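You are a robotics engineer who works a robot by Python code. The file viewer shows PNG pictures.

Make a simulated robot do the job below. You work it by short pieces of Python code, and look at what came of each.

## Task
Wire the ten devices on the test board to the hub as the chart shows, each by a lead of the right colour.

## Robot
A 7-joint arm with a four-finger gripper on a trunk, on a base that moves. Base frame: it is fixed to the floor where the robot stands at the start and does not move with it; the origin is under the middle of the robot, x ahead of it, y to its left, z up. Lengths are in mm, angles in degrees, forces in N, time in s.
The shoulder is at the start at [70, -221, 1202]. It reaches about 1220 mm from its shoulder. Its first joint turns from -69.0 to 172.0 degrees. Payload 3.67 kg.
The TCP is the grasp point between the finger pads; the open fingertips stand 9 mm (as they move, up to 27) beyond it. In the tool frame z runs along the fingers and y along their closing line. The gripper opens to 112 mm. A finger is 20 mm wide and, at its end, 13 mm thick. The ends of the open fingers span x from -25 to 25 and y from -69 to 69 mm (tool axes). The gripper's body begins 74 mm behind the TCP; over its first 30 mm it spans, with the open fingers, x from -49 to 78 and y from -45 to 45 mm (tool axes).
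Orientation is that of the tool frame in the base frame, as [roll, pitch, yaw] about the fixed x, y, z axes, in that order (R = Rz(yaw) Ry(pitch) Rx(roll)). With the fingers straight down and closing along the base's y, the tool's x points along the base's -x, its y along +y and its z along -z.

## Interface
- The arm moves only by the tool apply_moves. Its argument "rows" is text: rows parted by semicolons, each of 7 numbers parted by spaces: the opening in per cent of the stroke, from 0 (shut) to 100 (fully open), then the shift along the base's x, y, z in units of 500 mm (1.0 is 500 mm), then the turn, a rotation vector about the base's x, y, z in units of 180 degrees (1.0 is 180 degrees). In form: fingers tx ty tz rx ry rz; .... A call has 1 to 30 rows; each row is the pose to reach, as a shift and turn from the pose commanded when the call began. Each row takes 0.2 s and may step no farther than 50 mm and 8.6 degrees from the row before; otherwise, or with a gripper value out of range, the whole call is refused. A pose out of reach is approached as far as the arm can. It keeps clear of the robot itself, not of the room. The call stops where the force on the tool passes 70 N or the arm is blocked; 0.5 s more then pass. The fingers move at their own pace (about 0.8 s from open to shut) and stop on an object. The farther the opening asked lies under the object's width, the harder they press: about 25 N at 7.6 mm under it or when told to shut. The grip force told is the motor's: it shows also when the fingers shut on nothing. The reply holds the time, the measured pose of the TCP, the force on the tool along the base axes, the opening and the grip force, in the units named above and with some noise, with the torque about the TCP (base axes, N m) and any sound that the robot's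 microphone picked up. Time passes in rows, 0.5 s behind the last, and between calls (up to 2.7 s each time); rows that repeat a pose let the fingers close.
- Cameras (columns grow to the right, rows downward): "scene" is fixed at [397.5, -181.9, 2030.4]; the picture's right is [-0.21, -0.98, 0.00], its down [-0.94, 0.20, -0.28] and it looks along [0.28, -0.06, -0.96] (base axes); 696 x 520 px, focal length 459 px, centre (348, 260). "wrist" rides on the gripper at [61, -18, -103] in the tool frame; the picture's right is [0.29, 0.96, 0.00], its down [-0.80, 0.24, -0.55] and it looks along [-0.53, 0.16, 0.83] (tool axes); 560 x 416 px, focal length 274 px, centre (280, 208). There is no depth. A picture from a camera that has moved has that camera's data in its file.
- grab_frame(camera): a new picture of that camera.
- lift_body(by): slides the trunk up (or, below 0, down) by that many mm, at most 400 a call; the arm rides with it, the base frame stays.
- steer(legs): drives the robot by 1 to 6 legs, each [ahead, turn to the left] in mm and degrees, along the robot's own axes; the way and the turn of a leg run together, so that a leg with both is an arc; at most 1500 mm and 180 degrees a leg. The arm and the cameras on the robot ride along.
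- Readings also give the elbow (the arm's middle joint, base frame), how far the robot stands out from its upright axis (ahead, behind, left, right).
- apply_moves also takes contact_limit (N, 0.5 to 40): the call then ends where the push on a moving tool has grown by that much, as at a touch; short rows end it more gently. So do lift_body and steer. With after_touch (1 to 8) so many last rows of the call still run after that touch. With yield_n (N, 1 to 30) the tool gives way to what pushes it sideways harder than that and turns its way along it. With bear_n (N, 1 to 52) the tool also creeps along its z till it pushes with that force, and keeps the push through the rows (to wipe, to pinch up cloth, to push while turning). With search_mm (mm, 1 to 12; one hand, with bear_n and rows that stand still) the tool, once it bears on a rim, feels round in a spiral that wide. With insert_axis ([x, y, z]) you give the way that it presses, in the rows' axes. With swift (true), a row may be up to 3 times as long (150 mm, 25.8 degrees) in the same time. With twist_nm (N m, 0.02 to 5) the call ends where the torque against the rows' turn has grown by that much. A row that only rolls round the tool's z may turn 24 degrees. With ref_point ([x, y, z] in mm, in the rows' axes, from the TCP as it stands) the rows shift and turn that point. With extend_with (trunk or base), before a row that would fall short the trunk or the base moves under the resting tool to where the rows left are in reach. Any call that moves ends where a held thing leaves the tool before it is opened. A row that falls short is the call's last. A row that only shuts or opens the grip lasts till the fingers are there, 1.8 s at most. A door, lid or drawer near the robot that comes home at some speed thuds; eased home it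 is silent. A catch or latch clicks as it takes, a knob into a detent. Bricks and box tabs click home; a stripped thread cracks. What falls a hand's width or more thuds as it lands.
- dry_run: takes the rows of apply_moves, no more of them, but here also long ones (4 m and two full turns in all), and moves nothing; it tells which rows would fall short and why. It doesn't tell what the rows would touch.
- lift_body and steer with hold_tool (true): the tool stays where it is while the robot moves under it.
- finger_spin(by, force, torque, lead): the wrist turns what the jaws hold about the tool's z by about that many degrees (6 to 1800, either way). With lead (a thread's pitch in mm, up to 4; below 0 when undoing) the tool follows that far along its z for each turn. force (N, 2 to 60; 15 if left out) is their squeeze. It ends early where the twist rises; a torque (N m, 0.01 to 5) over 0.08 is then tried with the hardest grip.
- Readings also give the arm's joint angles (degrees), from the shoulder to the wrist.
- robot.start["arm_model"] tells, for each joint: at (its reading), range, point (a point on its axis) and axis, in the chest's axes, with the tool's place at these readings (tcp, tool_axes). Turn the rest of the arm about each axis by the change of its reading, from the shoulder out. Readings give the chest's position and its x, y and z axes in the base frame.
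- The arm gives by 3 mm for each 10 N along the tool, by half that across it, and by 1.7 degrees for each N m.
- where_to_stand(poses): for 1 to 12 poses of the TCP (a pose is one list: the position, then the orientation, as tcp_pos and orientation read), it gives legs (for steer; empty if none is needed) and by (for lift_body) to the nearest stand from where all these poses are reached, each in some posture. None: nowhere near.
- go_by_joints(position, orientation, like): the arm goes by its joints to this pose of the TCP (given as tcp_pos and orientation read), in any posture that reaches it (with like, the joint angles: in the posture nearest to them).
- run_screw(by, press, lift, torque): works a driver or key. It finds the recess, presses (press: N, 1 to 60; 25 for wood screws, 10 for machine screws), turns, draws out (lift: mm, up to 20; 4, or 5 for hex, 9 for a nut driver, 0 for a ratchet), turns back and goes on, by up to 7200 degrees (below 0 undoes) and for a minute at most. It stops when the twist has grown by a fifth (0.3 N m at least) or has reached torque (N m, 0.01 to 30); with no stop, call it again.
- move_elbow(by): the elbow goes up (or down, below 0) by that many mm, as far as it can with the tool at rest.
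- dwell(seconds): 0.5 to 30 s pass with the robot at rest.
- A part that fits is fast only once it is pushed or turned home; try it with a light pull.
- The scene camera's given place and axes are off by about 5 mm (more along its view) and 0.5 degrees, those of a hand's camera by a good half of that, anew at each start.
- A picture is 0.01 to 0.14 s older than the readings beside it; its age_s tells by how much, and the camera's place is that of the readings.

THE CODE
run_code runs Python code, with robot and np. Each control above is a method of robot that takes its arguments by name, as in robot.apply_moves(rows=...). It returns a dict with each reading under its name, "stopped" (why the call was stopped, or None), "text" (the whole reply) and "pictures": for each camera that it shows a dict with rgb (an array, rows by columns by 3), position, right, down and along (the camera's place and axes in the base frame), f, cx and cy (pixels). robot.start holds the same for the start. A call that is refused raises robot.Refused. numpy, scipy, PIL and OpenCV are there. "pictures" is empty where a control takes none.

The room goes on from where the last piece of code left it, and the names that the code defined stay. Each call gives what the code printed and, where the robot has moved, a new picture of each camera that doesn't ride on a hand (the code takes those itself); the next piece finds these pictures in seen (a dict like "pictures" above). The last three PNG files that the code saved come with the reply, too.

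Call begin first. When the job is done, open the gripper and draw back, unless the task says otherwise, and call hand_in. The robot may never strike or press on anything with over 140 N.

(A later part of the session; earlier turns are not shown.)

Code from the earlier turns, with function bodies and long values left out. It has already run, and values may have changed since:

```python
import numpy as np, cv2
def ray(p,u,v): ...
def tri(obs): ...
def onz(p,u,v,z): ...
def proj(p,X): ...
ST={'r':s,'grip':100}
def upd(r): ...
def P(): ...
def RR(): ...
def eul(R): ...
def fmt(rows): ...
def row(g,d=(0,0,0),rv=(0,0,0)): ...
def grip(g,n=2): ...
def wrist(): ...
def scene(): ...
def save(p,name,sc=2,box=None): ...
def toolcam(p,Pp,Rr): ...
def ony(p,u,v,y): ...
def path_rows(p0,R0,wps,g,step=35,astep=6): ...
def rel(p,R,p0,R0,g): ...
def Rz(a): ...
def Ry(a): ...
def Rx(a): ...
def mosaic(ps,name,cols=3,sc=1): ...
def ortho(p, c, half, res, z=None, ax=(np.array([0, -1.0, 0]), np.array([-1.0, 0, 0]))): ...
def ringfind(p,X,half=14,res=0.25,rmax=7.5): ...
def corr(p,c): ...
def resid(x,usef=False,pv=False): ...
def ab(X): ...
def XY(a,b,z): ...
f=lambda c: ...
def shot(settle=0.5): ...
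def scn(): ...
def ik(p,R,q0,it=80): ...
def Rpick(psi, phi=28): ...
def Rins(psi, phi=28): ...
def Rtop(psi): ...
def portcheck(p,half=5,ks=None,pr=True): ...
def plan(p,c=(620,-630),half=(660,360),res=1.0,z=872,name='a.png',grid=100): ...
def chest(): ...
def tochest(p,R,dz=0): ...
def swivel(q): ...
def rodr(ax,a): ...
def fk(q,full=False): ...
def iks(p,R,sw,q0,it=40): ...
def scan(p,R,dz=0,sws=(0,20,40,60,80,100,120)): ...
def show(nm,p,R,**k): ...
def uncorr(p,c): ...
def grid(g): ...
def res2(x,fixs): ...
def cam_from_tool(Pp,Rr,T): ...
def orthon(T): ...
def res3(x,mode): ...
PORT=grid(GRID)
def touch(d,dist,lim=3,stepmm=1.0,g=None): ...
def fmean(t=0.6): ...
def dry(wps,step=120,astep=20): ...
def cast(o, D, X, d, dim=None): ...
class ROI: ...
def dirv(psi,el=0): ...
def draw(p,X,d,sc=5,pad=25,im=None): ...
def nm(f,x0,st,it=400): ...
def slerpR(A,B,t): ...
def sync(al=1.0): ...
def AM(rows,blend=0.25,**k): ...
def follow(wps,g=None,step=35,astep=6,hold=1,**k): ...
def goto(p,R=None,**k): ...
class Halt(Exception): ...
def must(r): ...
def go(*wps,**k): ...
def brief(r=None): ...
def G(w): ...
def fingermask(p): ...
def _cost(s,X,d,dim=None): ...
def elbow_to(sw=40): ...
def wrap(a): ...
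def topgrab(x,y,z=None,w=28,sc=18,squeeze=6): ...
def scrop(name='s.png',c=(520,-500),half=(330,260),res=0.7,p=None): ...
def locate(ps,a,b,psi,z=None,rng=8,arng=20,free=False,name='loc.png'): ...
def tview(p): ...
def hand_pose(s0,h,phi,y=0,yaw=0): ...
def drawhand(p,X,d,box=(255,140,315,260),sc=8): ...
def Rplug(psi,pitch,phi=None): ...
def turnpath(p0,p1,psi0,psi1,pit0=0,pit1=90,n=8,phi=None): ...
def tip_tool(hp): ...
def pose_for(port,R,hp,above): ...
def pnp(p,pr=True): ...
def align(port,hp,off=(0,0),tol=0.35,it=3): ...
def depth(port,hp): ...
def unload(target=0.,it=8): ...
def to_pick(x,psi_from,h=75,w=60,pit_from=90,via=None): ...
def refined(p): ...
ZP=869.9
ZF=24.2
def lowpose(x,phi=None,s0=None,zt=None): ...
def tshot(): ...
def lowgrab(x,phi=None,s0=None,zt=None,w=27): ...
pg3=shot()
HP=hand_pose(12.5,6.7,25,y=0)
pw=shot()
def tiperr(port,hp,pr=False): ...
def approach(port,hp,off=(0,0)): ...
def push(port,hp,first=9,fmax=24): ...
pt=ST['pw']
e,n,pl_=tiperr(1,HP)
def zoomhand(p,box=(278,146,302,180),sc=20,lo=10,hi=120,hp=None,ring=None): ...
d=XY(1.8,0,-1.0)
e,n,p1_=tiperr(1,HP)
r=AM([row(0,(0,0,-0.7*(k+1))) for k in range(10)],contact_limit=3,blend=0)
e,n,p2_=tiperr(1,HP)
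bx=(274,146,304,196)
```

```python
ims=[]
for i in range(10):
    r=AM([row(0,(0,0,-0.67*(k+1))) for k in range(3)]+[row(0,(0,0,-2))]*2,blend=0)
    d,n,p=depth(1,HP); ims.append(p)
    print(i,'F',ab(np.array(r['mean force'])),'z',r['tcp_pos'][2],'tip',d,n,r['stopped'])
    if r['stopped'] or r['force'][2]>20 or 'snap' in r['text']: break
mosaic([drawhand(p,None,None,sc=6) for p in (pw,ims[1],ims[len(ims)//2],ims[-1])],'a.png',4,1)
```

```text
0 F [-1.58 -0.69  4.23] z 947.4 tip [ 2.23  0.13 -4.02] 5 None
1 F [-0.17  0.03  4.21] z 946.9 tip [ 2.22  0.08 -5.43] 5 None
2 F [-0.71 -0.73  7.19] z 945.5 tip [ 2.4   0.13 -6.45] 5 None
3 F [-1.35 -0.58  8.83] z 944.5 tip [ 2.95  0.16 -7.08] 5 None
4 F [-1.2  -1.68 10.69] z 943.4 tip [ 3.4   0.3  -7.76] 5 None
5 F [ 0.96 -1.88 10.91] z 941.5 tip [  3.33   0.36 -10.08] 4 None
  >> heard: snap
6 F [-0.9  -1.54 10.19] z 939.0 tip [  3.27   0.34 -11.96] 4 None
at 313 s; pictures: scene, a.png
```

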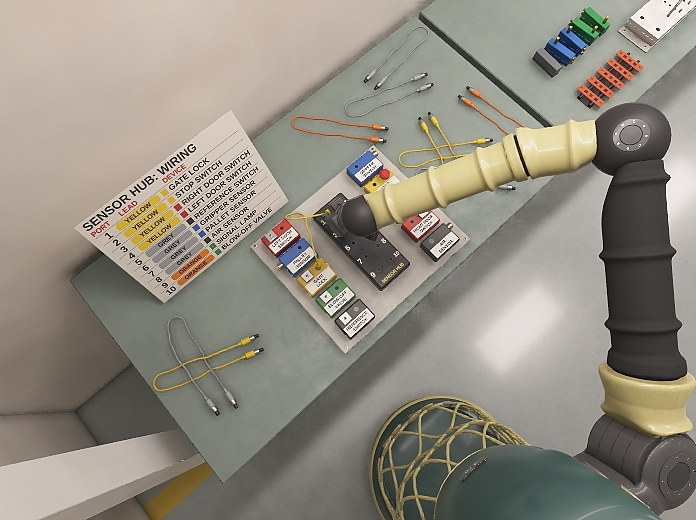

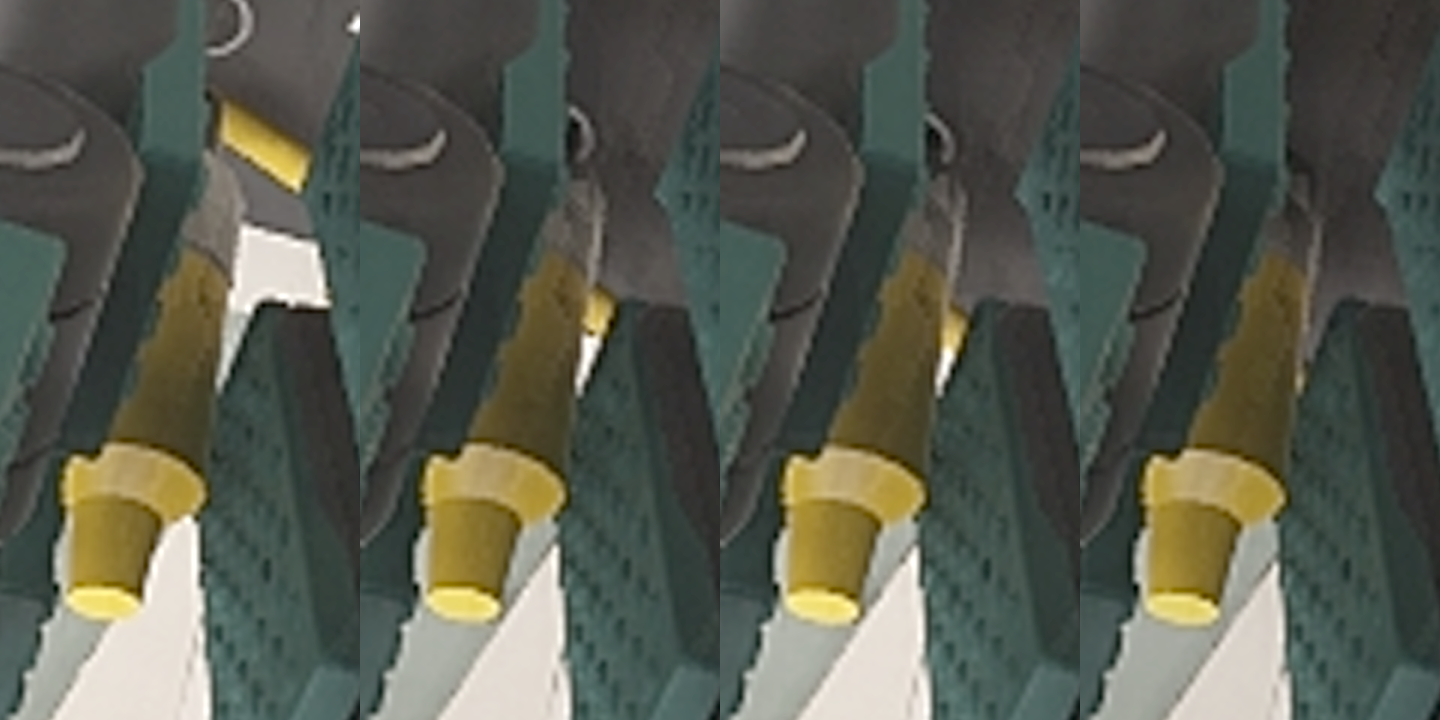

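```python
def finish(back=(-40,0,50),wopen=26,extra=True):
    if extra:
        AM([row(0,(0,0,-0.5*(k+1))) for k in range(3)],blend=0)
    unload(); z0=P()[2]; f=unload(-3.5,4); print('pull',round(f,1),'gave',round(P()[2]-z0,1)); unload(0,3)
    grip(G(wopen)); R=ST['cR']
    must(goto(ST['cp']-R[:,2]*50,R,step=10,contact_limit=6))
    go((ST['cp']+XY(*back),R)); brief()
finish()
grip(100)
pw=shot(); save(pw,'a.png',2)
scrop('s.png',c=(560,-750),half=(500,300),res=0.8);
```

```text
pull -4.4 gave 0.1
t331 ab [ 535.1 -612.1 1035.3] F [-0.4, 1.5, 0.3] w 25.3 gf 0.1 J [125  40  50 117 -98 -56  73] ez 1422
at 333 s; pictures: scene, a.png, s.png
```

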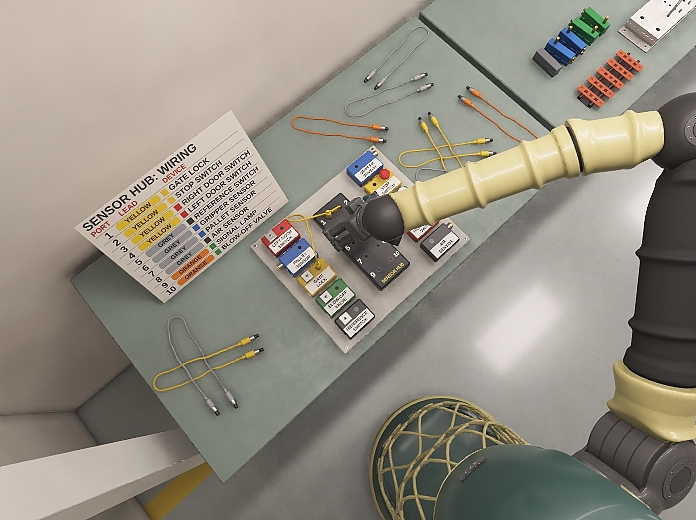

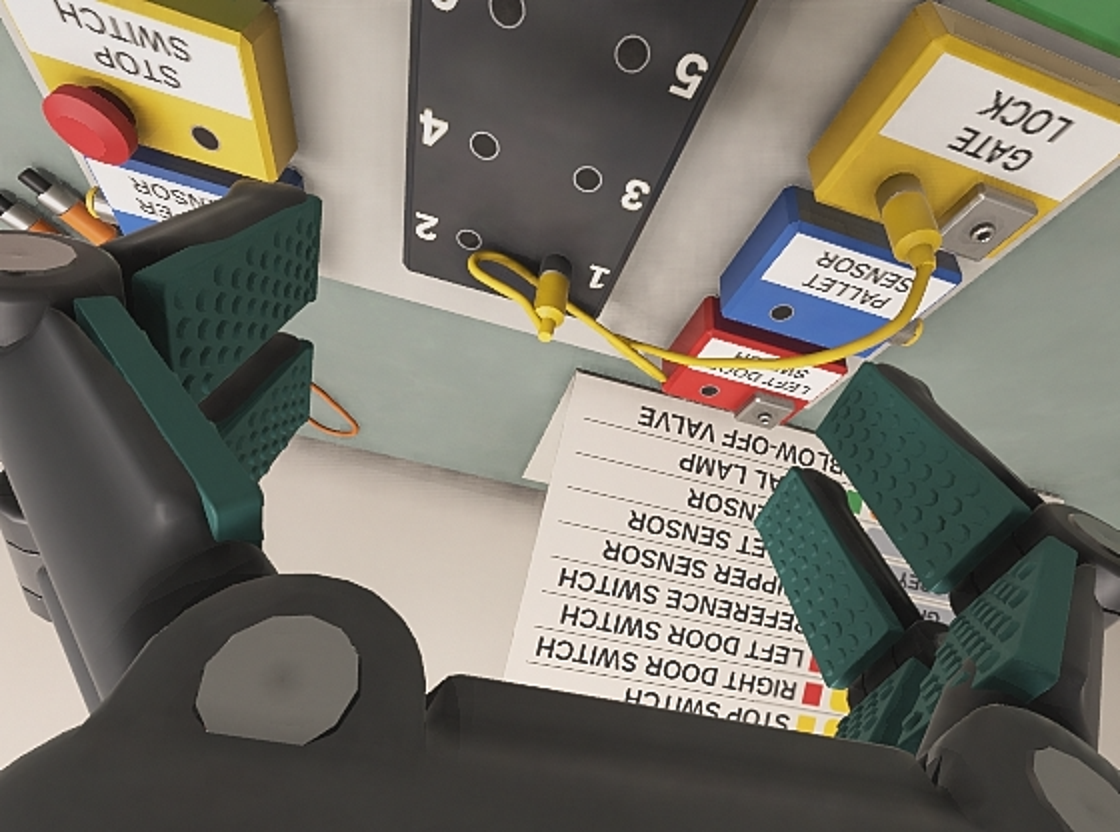

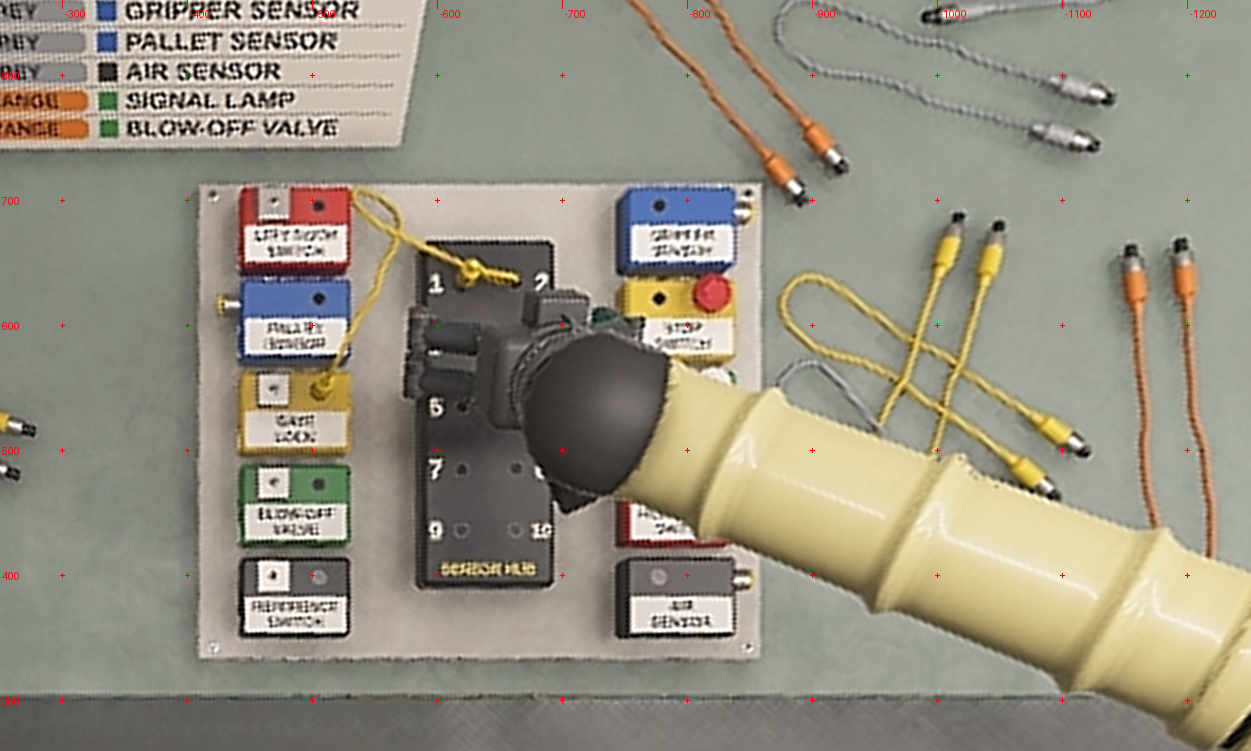

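```python
go((XY(600,-680,1040),Rins(0,-20)),g=100); p1=refined(shot())
go((XY(620,-720,1020),Rins(70,10)),g=100); p2=refined(shot())
def crop3(p,X,h=60,sc=None,size=700):
    u=proj(p,X); z=(X-p['position'])@p['along']; hp=h*p['f']/z
    U,Vv=np.meshgrid(u[0]+np.linspace(-hp,hp,size),u[1]+np.linspace(-hp,hp,size))
    return cv2.remap(p['rgb'],(U-.5).astype(np.float32),(Vv-.5).astype(np.float32),cv2.INTER_CUBIC)
mosaic([crop3(p,XY(635,-625,920),90) for p in (p1,p2)],'a.png',2,1)
```

```text
pnp [2, 3, 4, 5, 6, 7, 8, 'blow', 'lamp', 'stop', 'grip'] c [-0.97 -1.27 -0.02  0.07  0.04 -0.02] res 0.08 vs reading [-2.35  0.44  0.47]
pnp [2, 3, 4, 5, 6, 8, 9, 10, 'pal', 'left', 'lamp', 'stop', 'grip'] c [ 0.1   0.95  1.02 -0.   -0.01 -0.07] res 0.09 vs reading [-0.32 -0.31 -0.06]
at 339 s; pictures: scene, a.png
```

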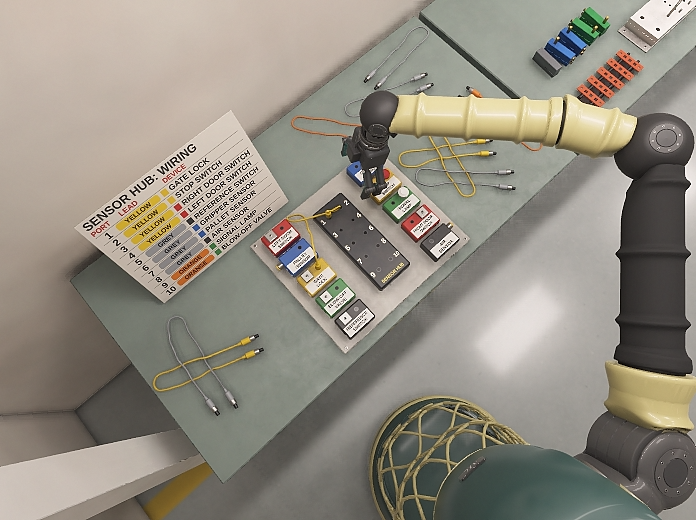

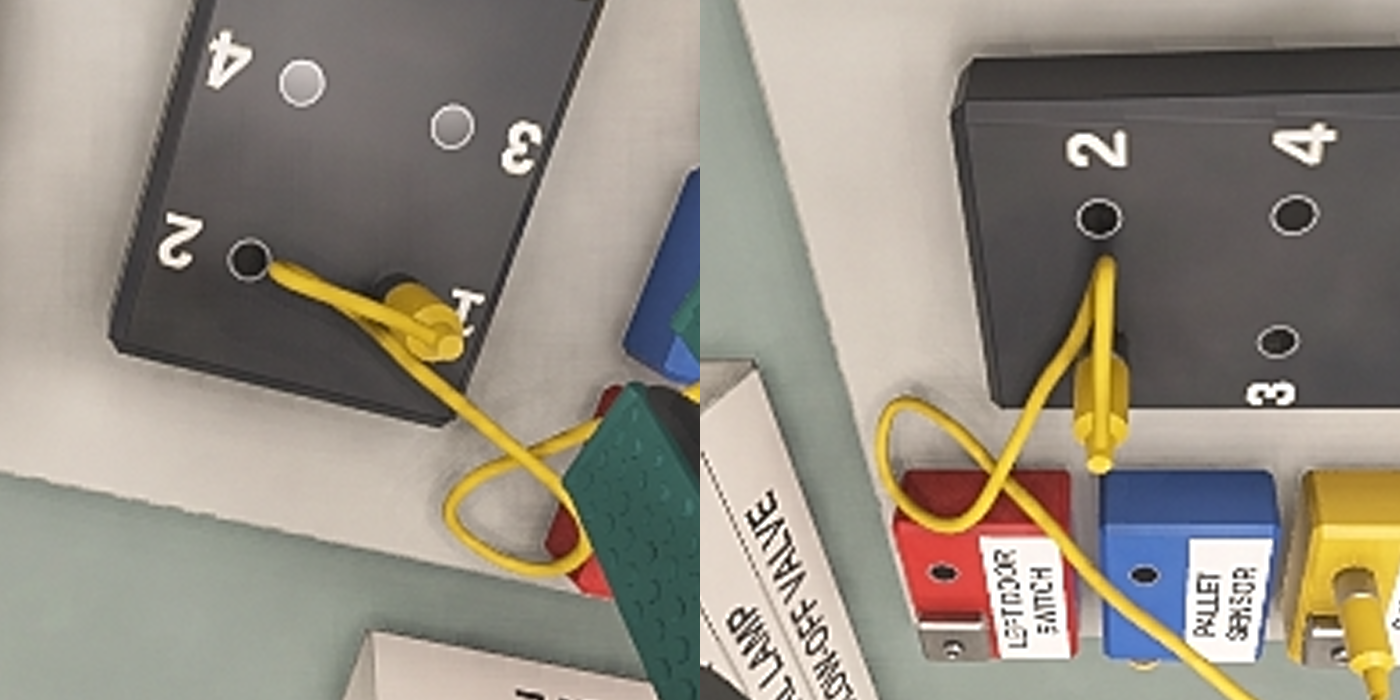

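```python
zt=902.8+ZF+3
go((XY(575,-641,1000),Rtop(0)),g=2); go((XY(575,-641,zt+10),Rtop(0)))
r=goto(XY(575,-641,zt),step=3,contact_limit=3)
r=goto(XY(645,-641,zt),step=4,contact_limit=3); brief()
r=goto(ST['cp']+XY(-15,0,0),step=5,contact_limit=3)
go((ST['cp']+[0,0,80],Rtop(0)))
go((XY(600,-680,1040),Rins(0,-20)),g=100); p1=refined(shot())
save(crop3(p1,XY(635,-600,920),130),'a.png',1)
```

```text
t348 ab [ 643.7 -642.7  930.6] F [0.3, -0.7, 0.1] w 1.8 gf 0.2 J [108  31  55  85 -71 -68  42] ez 1328 
pnp [2, 3, 4, 5, 6, 7, 8, 'blow', 'lamp', 'stop', 'grip'] c [-0.24 -0.52 -0.51  0.   -0.03 -0.03] res 0.05 vs reading [-1.44 -1.07  0.39]
at 352 s; pictures: scene, a.png
```

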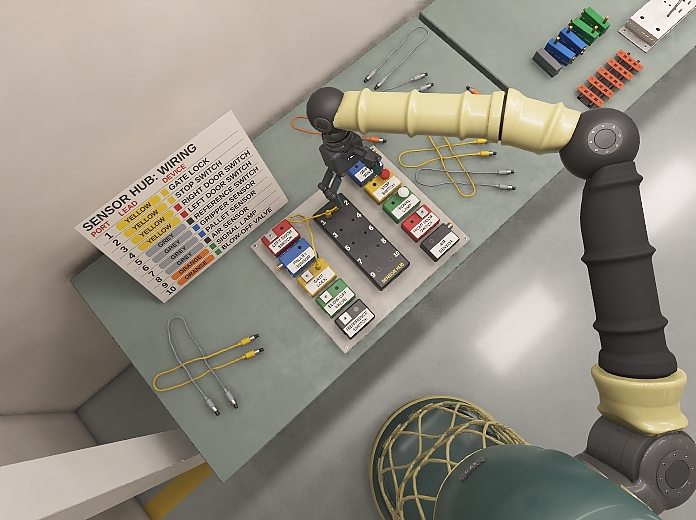

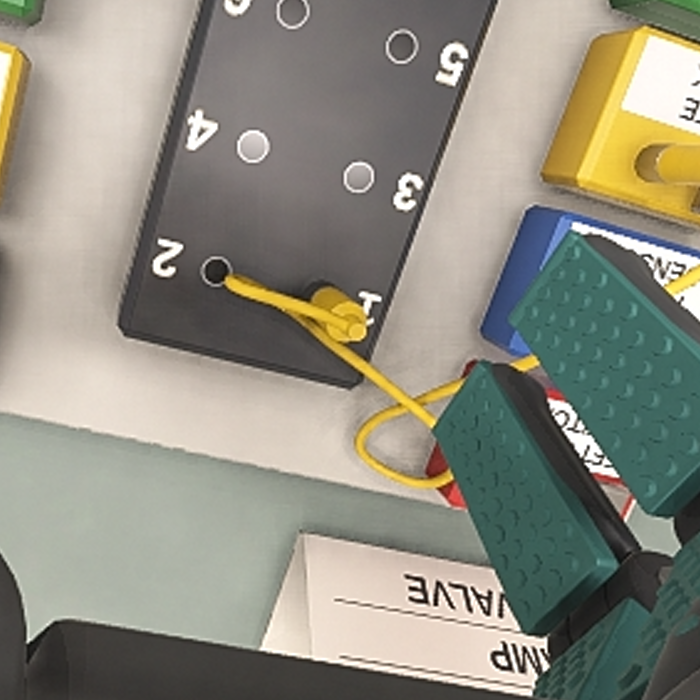

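```python
go((XY(560,-800,1100),Rins(0,-20)),(XY(520,-1000,1060),Rins(0,-25)),g=100); brief()
p1=tshot(); save(p1,'a.png',2.5)
for psi in (-13,0,15):
    pl,Rl=lowpose((640,-1005,psi)); show('YC %d'%psi,pl,Rl,sws=(0,20,40,60))
```

```text
t355 ab [  520.6 -1001.7  1060.6] F [0.0, -0.2, 0.6] w 111.5 gf 0.1 J [ 118   52   50   75  -64 -103   11] ez 1340 
YC -13
    0 [122  21 -13 100 161 -46   7] margin 2 ez 1428 
    20 [124  36   0 100 165 -42 -15] margin -1 ez 1407 
    40 [122  50  15 100 172 -38 -40] margin -7 ez 1348 
    60 [ 109   64   39  100 -180  -37  -66] margin -15 ez 1257 
YC 0
    0 [122  24 -15  98 140 -47  15] margin 23 ez 1421 
    20 [125  39  -2  98 141 -37  -3] margin 23 ez 1401 
    40 [123  53  13  98 148 -28 -26] margin 16 ez 1343 
    60 [110  66  38  98 167 -22 -61] margin -2 ez 1253 
YC 15
    0 [121  28 -16  92 117 -51  25] margin 47 ez 1407 
    20 [124  41  -3  92 110 -37  16] margin 45 ez 1388 
    40 [122  55  13  92 104 -23   8] margin 47 ez 1332 
    60 [110  68  39  92 103  -8  -5] margin 51 ez 1247
at 356 s; pictures: scene, a.png
```

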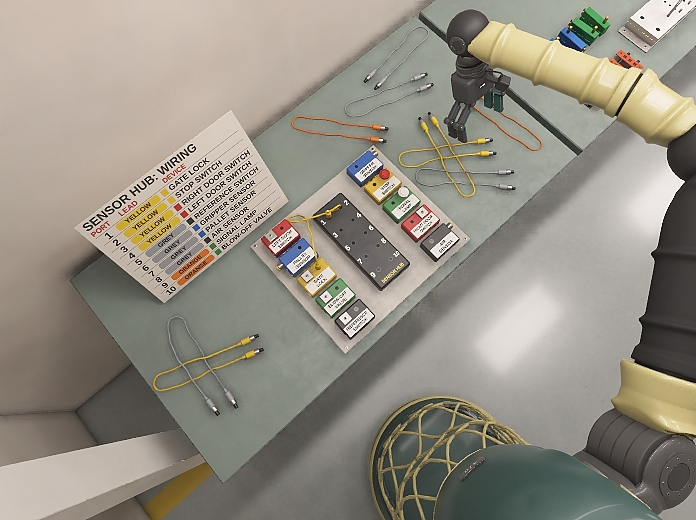

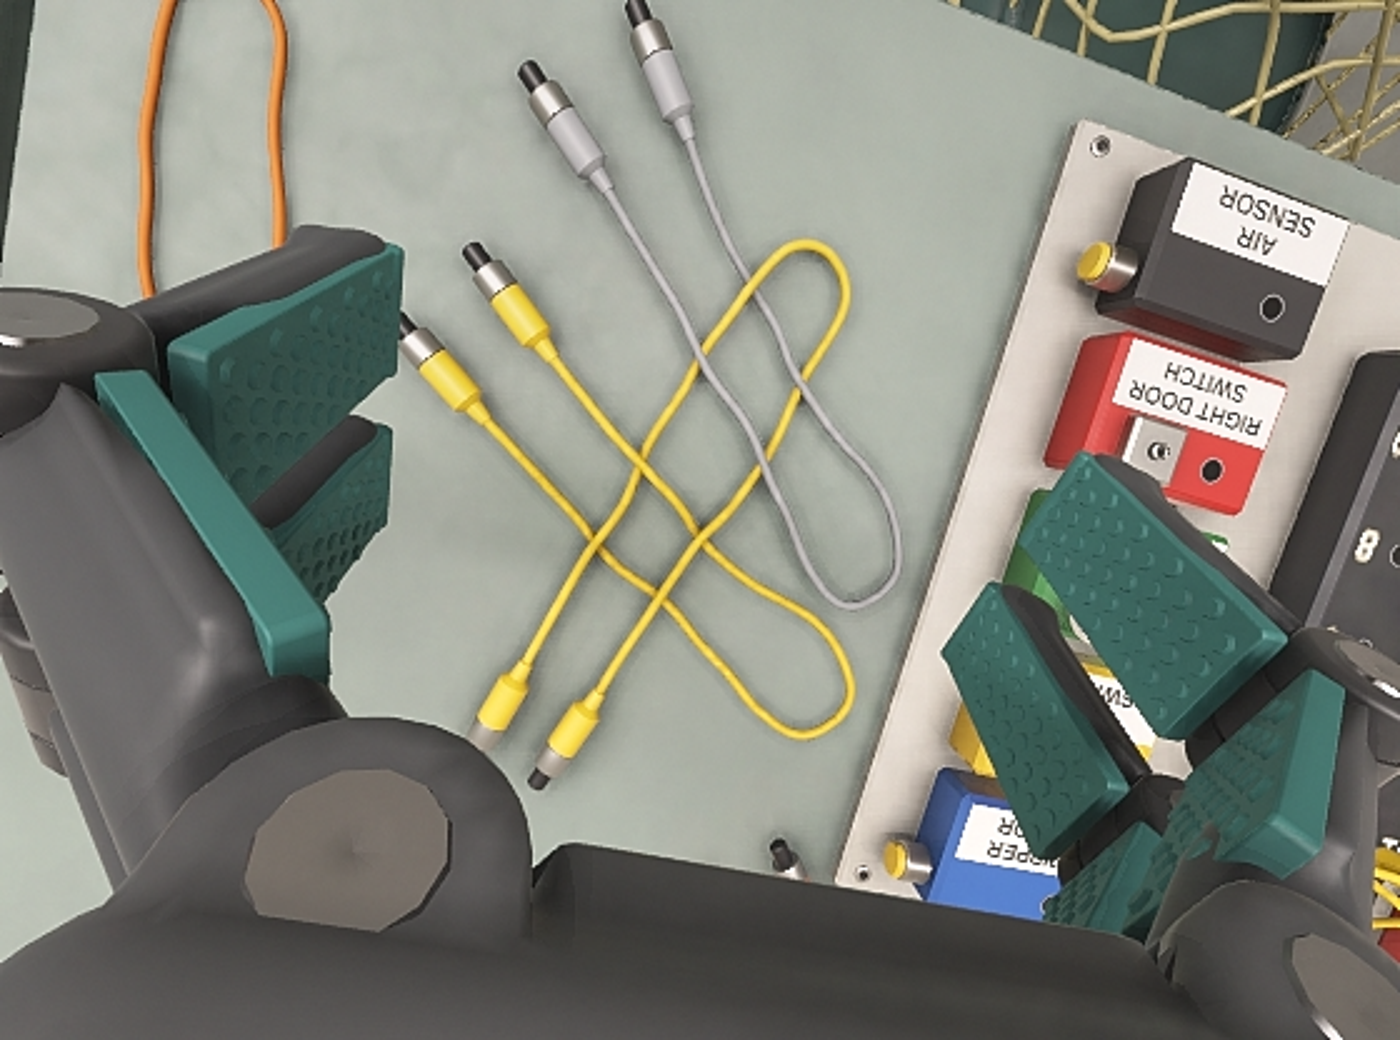

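```python
save(p1,'a.png',8,(225,95,345,255))
xl=locate(p1,640,-1003,-13,name='b.png')
```

```text
plug a,b,psi [  644.9 -1000.1   -19.6] z 869.9 el 0 cost 0.2
at 356 s; pictures: a.png, b.png
```

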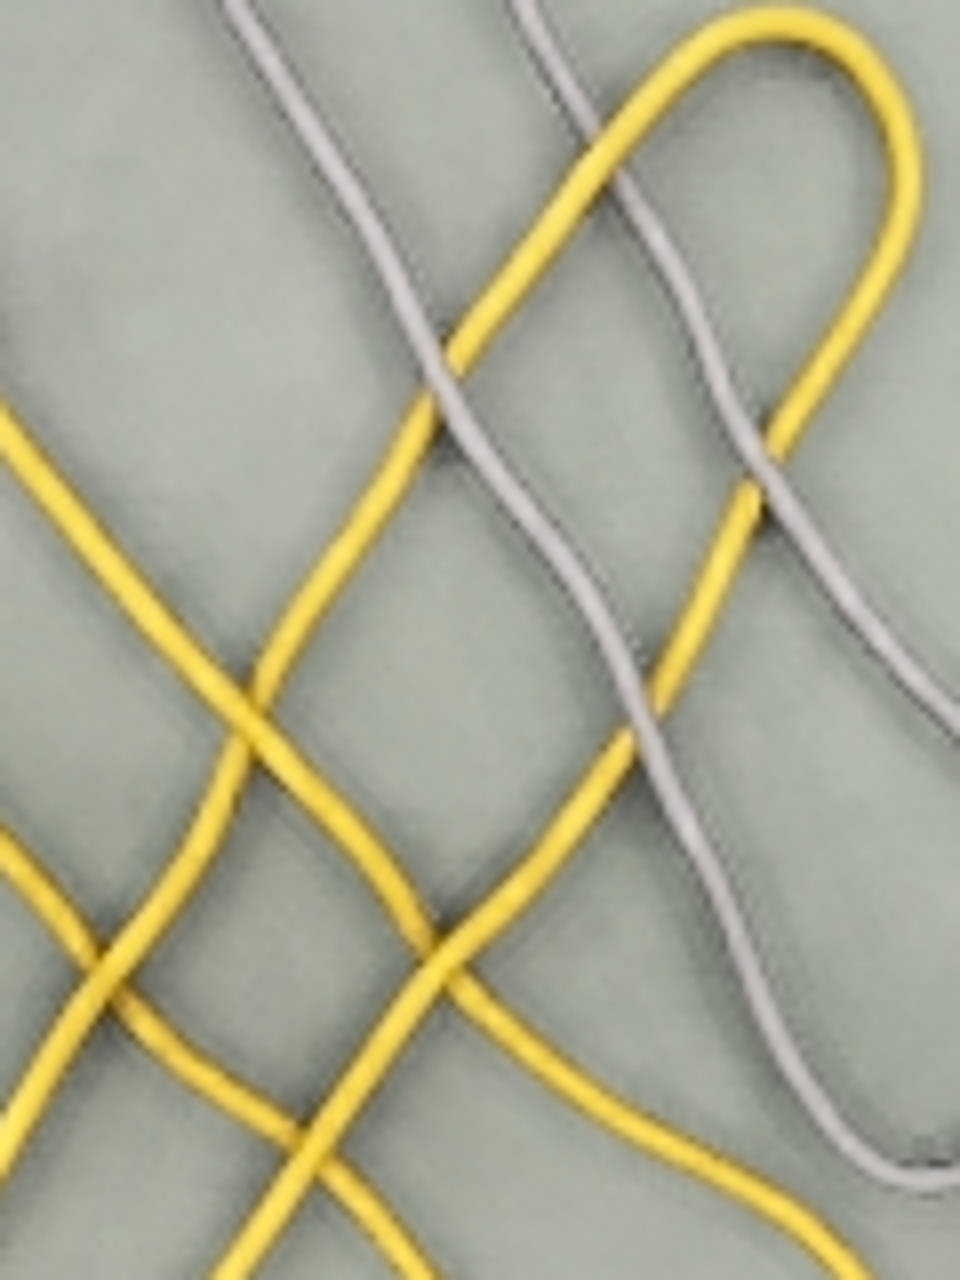

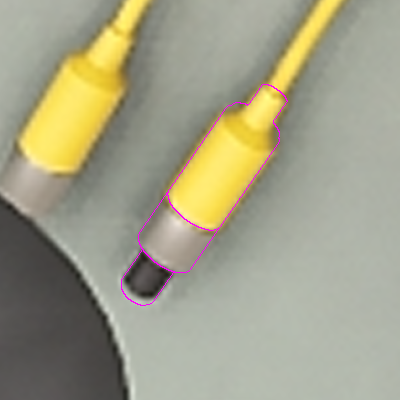

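```python
def topgrab(x,y,z=None,w=27,sc=18,squeeze=8,gap=1.5,relook=True,name='loc.png'):
    z=ZP if z is None else z
    X=XY(x[0],x[1],z)+sc*dirv(x[2]); zt=z-7.3+ZF+gap
    if relook:
        # look from a place where the plug shows between the open fingers
        go((np.r_[X[:2],zt+85],Rtop(y)),g=100)
        x2=locate(tshot(),*x[:3],z=z,rng=6,arng=10,name=name); y+=x2[2]-x[2]; x=x2
        X=XY(x[0],x[1],z)+sc*dirv(x[2])
    go((np.r_[X[:2],zt+60],Rtop(y)),g=G(w),hold=3,blend=0)
    must(goto(np.r_[X[:2],zt+12],hold=0,blend=0,contact_limit=5,step=8))
    r=goto(np.r_[X[:2],zt],step=4,contact_limit=4,blend=0)
    r=grip(G(14-squeeze),3); brief(); return x,y
go((XY(620,-1000,1020),Rtop(-20)))
elbow_to(30)
xl,y=topgrab(xl,xl[2])
go((ST['cp']+[0,0,130],ST['cR']),step=15)
p2=shot(); save(p2,'a.png',1.5)
scrop('s.png',c=(560,-1000),half=(260,260));
```

```text
swivel 67 -> 32
plug a,b,psi [  644.  -1001.    -19.3] z 869.9 el 0 cost 0.19
t367 ab [  660.  -1006.4   889.3] F [-0.4, 0.0, 0.7] w 14.8 gf 18.6 J [116  34  17  65 -36 -56  15] ez 1357
at 371 s; pictures: scene, loc.png, a.png, s.png
```

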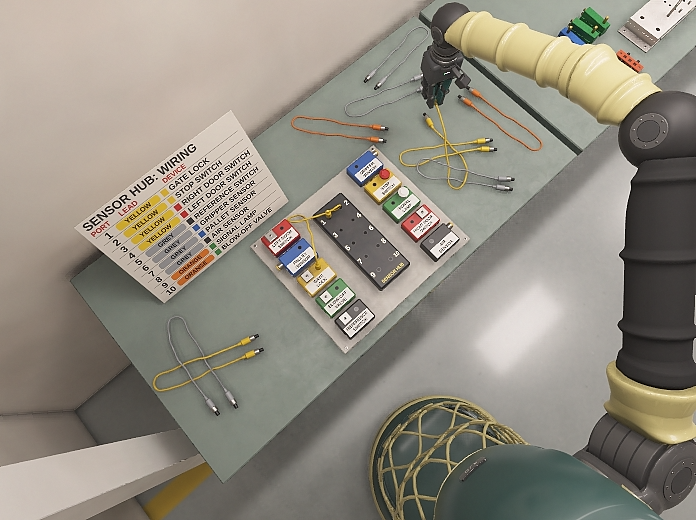

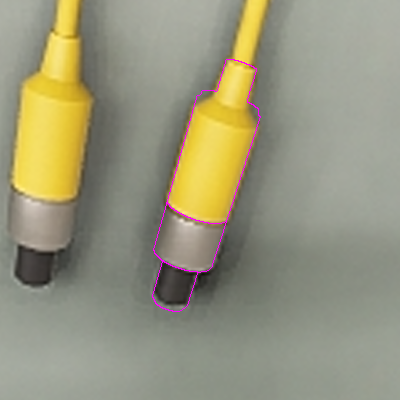

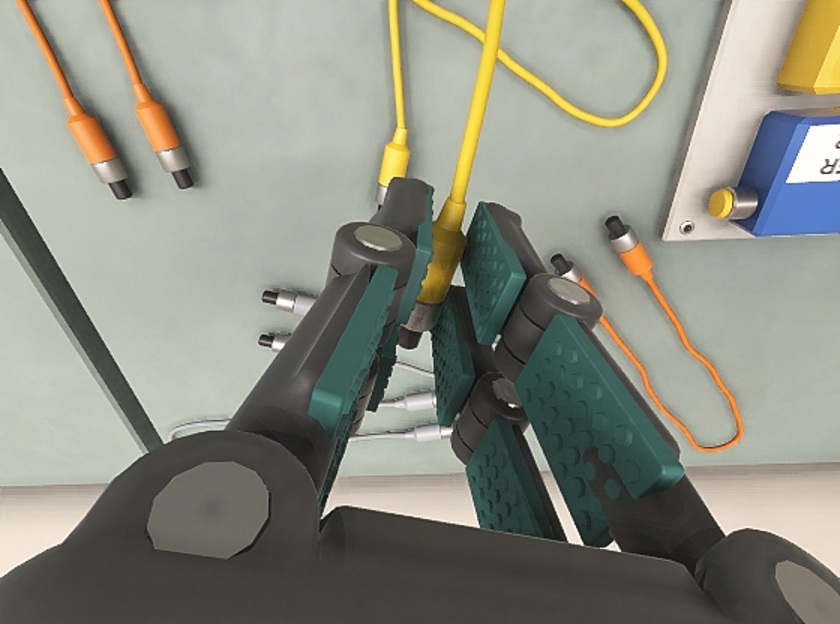

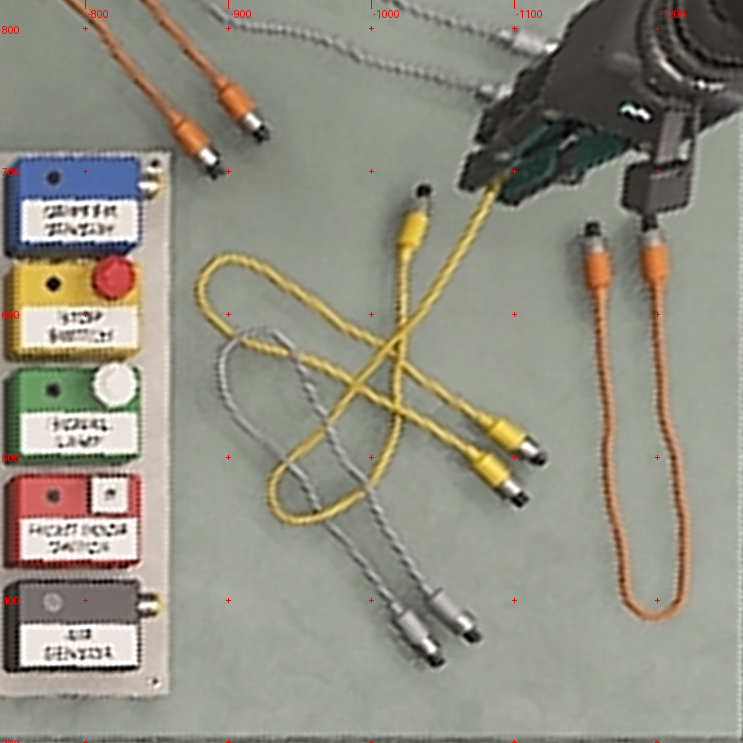

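```python
R=ST['cR']; ims=[]
def scr(c=(520,-1000),half=(200,220),res=0.9): return plan(scn(),c,half,res,name=None)
for (a,z) in ((620,1080),(590,1140),(570,1200),(560,1250)):
    go((XY(a,-1000,z),R),step=8); ims.append(scr()); print(fmean())
mosaic(ims,'a.png',4,1); save(shot(),'b.png',2)
```

```text
[-0.03 -0.11 -0.34]
[ 0.05 -0.28 -0.65]
[-0.16  0.07 -0.38]
[ 0.33  0.05 -0.26]
at 385 s; pictures: scene, a.png, b.png
```

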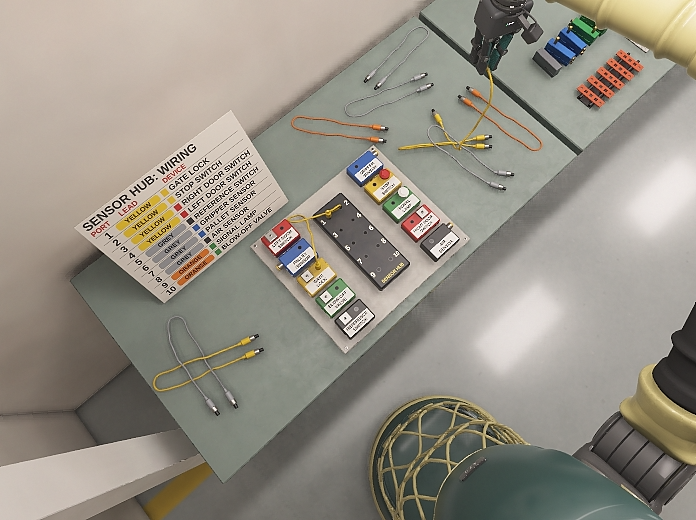

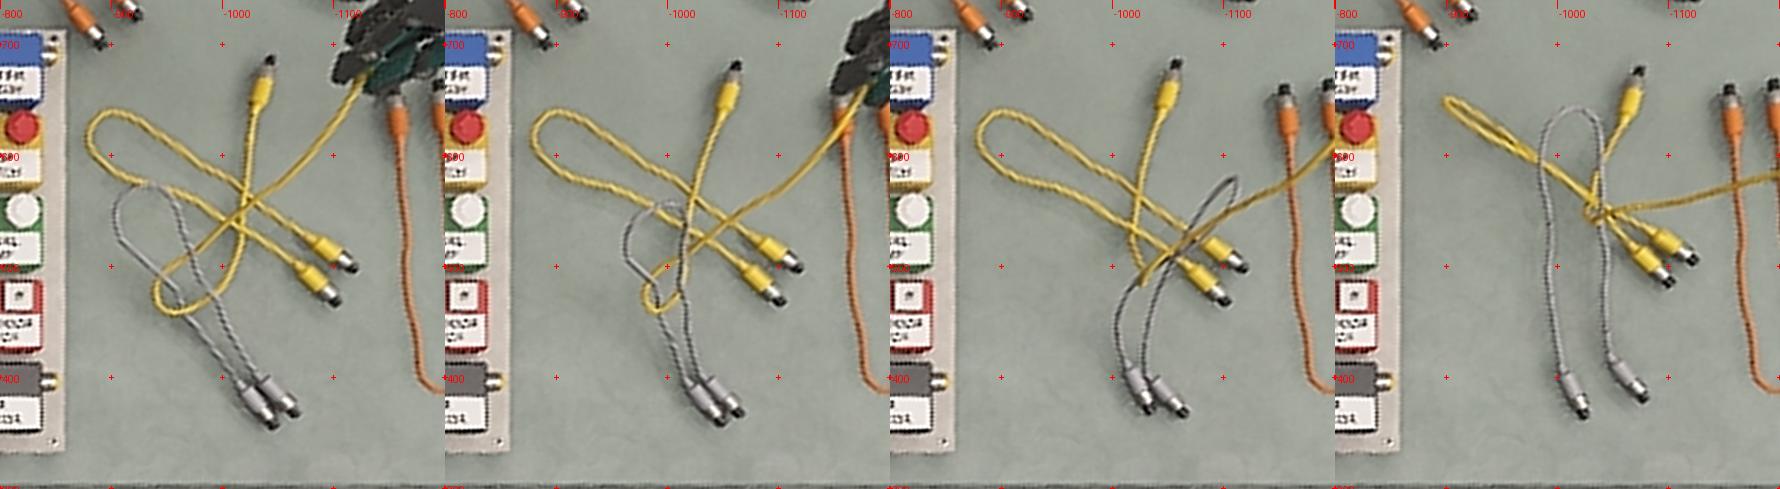

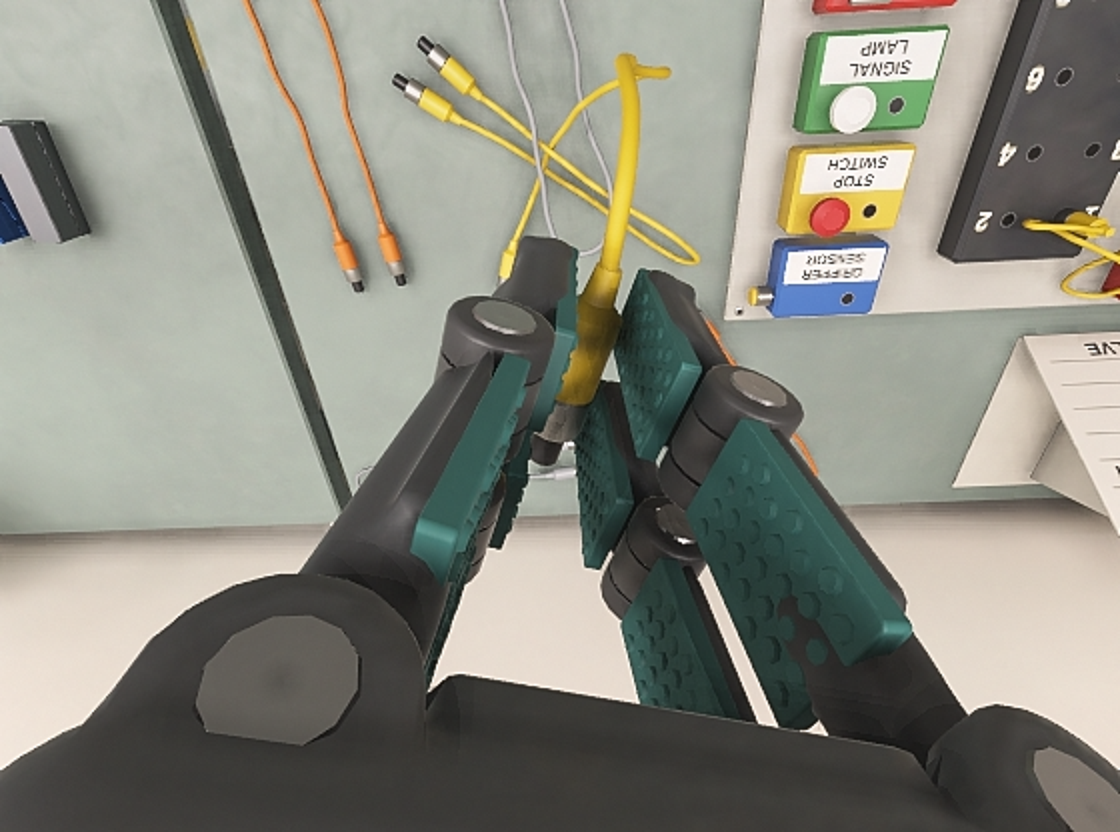

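```python
ims=[]
for (a,z) in ((530,1290),(500,1325),(480,1355),(480,1390)):
    go((XY(a,-990,z),R),step=6); ims.append(scr()); print(fmean()); brief()
mosaic(ims,'a.png',4,1); save(shot(),'b.png',2)
```

```text
[-0.07 -0.32  0.16]
t388 ab [ 527.3 -989.1 1289.4] F [-0.8, 0.6, -1.0] w 14.2 gf 18.1 J [155  35  10  80 -37 -79  18] ez 1572 
[ 0.35 -0.02 -0.51]
t390 ab [ 499.9 -989.5 1325.5] F [-0.8, -0.2, -0.1] w 14.2 gf 18.4 J [160  36   9  81 -37 -82  18] ez 1587 
[ 0.46  0.2  -0.19]
t393 ab [ 479.8 -989.5 1355.2] F [-0.5, 0.6, -1.0] w 14.2 gf 18.2 J [163  35   8  82 -36 -84  18] ez 1597 
[-0.15 -0.03 -0.47]
t396 ab [ 478.8 -989.1 1389.7] F [0.0, -0.7, -0.8] w 14.2 gf 18.8 J [163  34   9  79 -36 -88  17] ez 1603
at 398 s; pictures: scene, a.png, b.png
```

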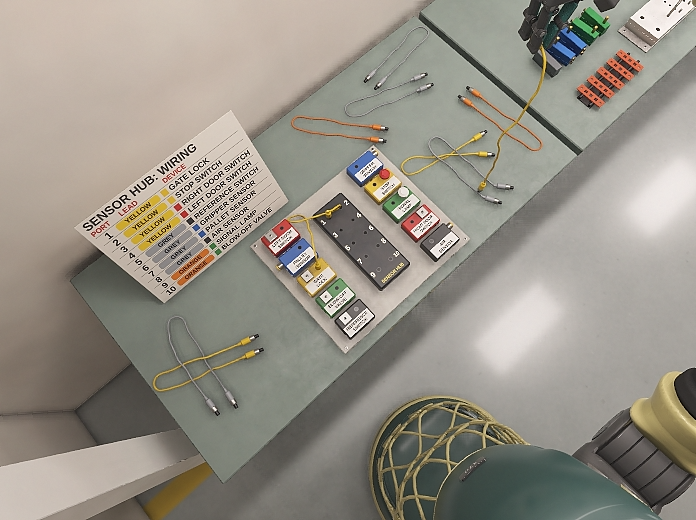

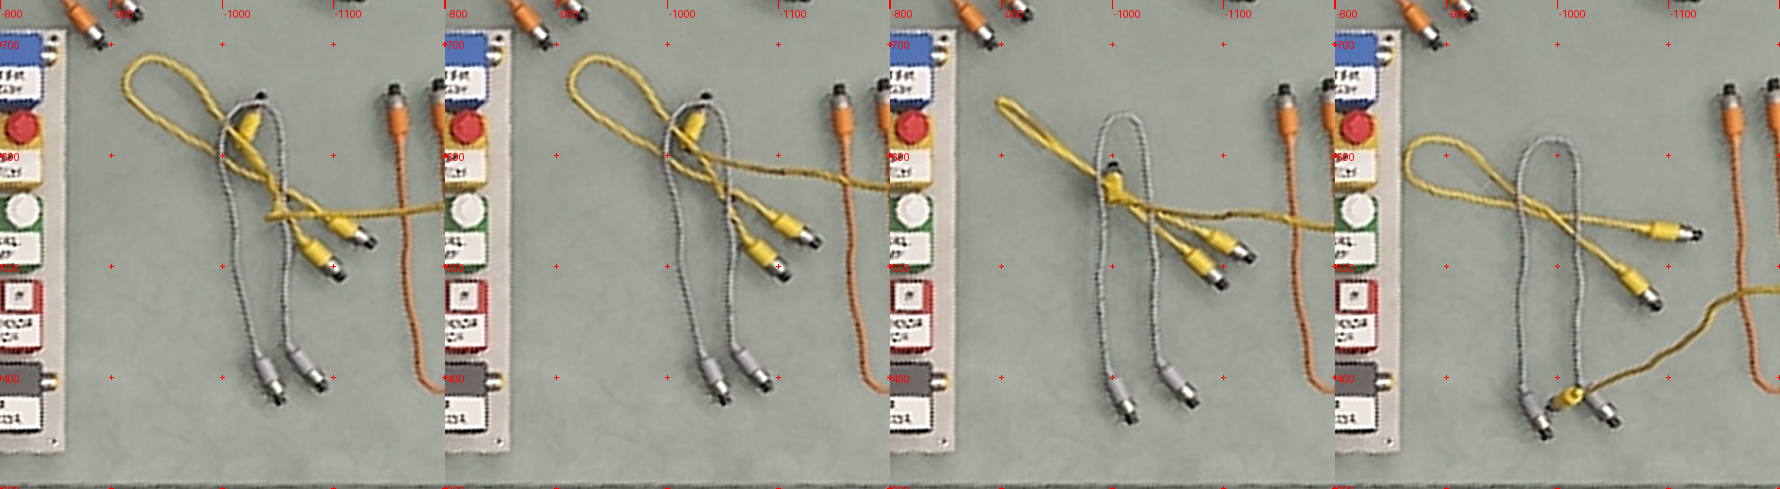

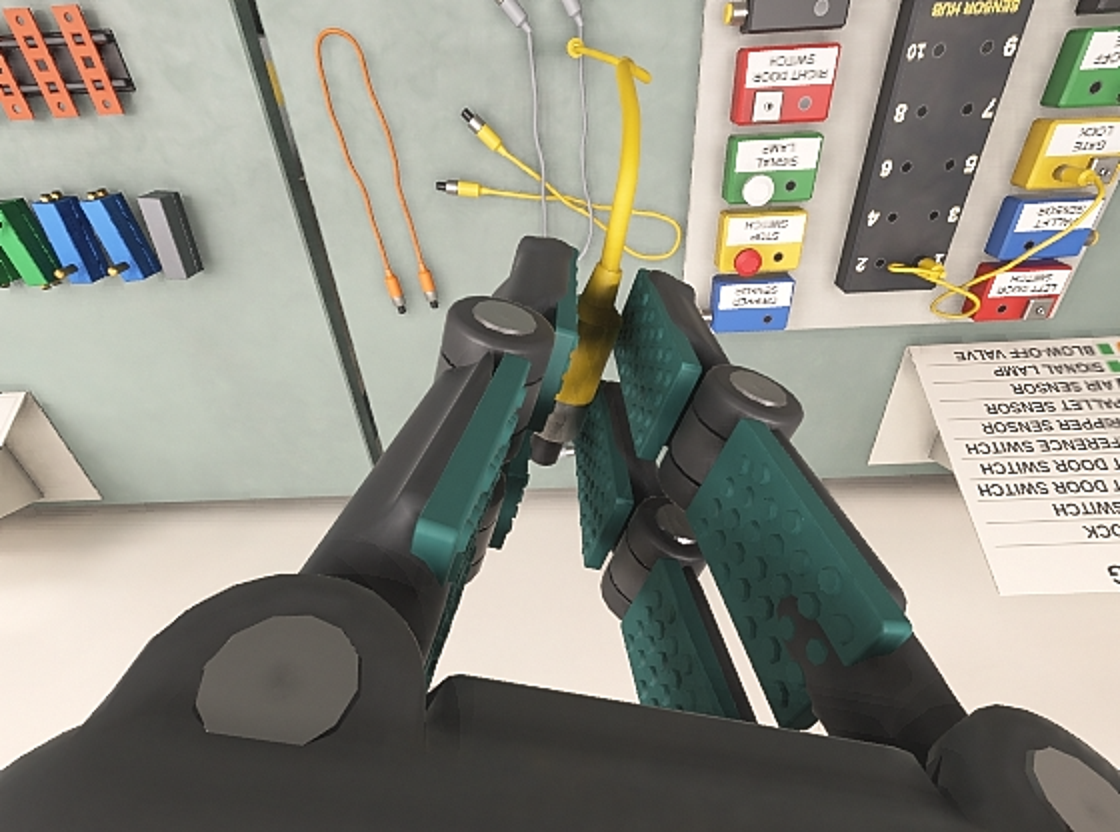

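```python
def setdown(a,b,y,z=None,up=70):
    z=ZP if z is None else z
    zt=z-7.3+ZF+1.5
    go((XY(a,b,zt+16),Rtop(y)),step=15)
    r=goto(XY(a,b,zt+0.5),step=3,contact_limit=3); brief()
    grip(G(27)); go((ST['cp']+[0,0,up],Rtop(y)),step=20)
R=Rtop(20)
go((XY(545,-885,1385),R),step=10,astep=3); upd(robot.dwell(seconds=2.5))
go((XY(545,-885,1345),R),(XY(470,-905,1270),R),step=8); ims=[scr()]
go((XY(470,-960,1180),R),(XY(580,-990,1040),R),(XY(665,-975,940),R),step=15)
setdown(665,-975,20)
go((XY(620,-975,1000),Rtop(20)),g=100)
p1=tshot(); ims.append(scr()); mosaic(ims,'a.png',2,1.5); xa=locate(p1,648,-981,20,name='b.png')
```

```text
STOPPED stopped in row 7: the force on the tool changed by as much as was asked; the commanded pose now lies on the row's line, as far along as the tool got
t420 ab [ 664.2 -974.3  889. ] F [0.2, 1.2, 0.0] w 14.2 gf 18.8 J [114  36  24  67 -45 -57 -18] ez 1350 stopped in row 7: the force on the tool changed by as much as was asked; the commanded pose now lies on the row's line, as far along as the tool got
plug a,b,psi [ 648.4 -988.    29.7] z 869.9 el 0 cost 0.22
at 424 s; pictures: scene, a.png, b.png
```

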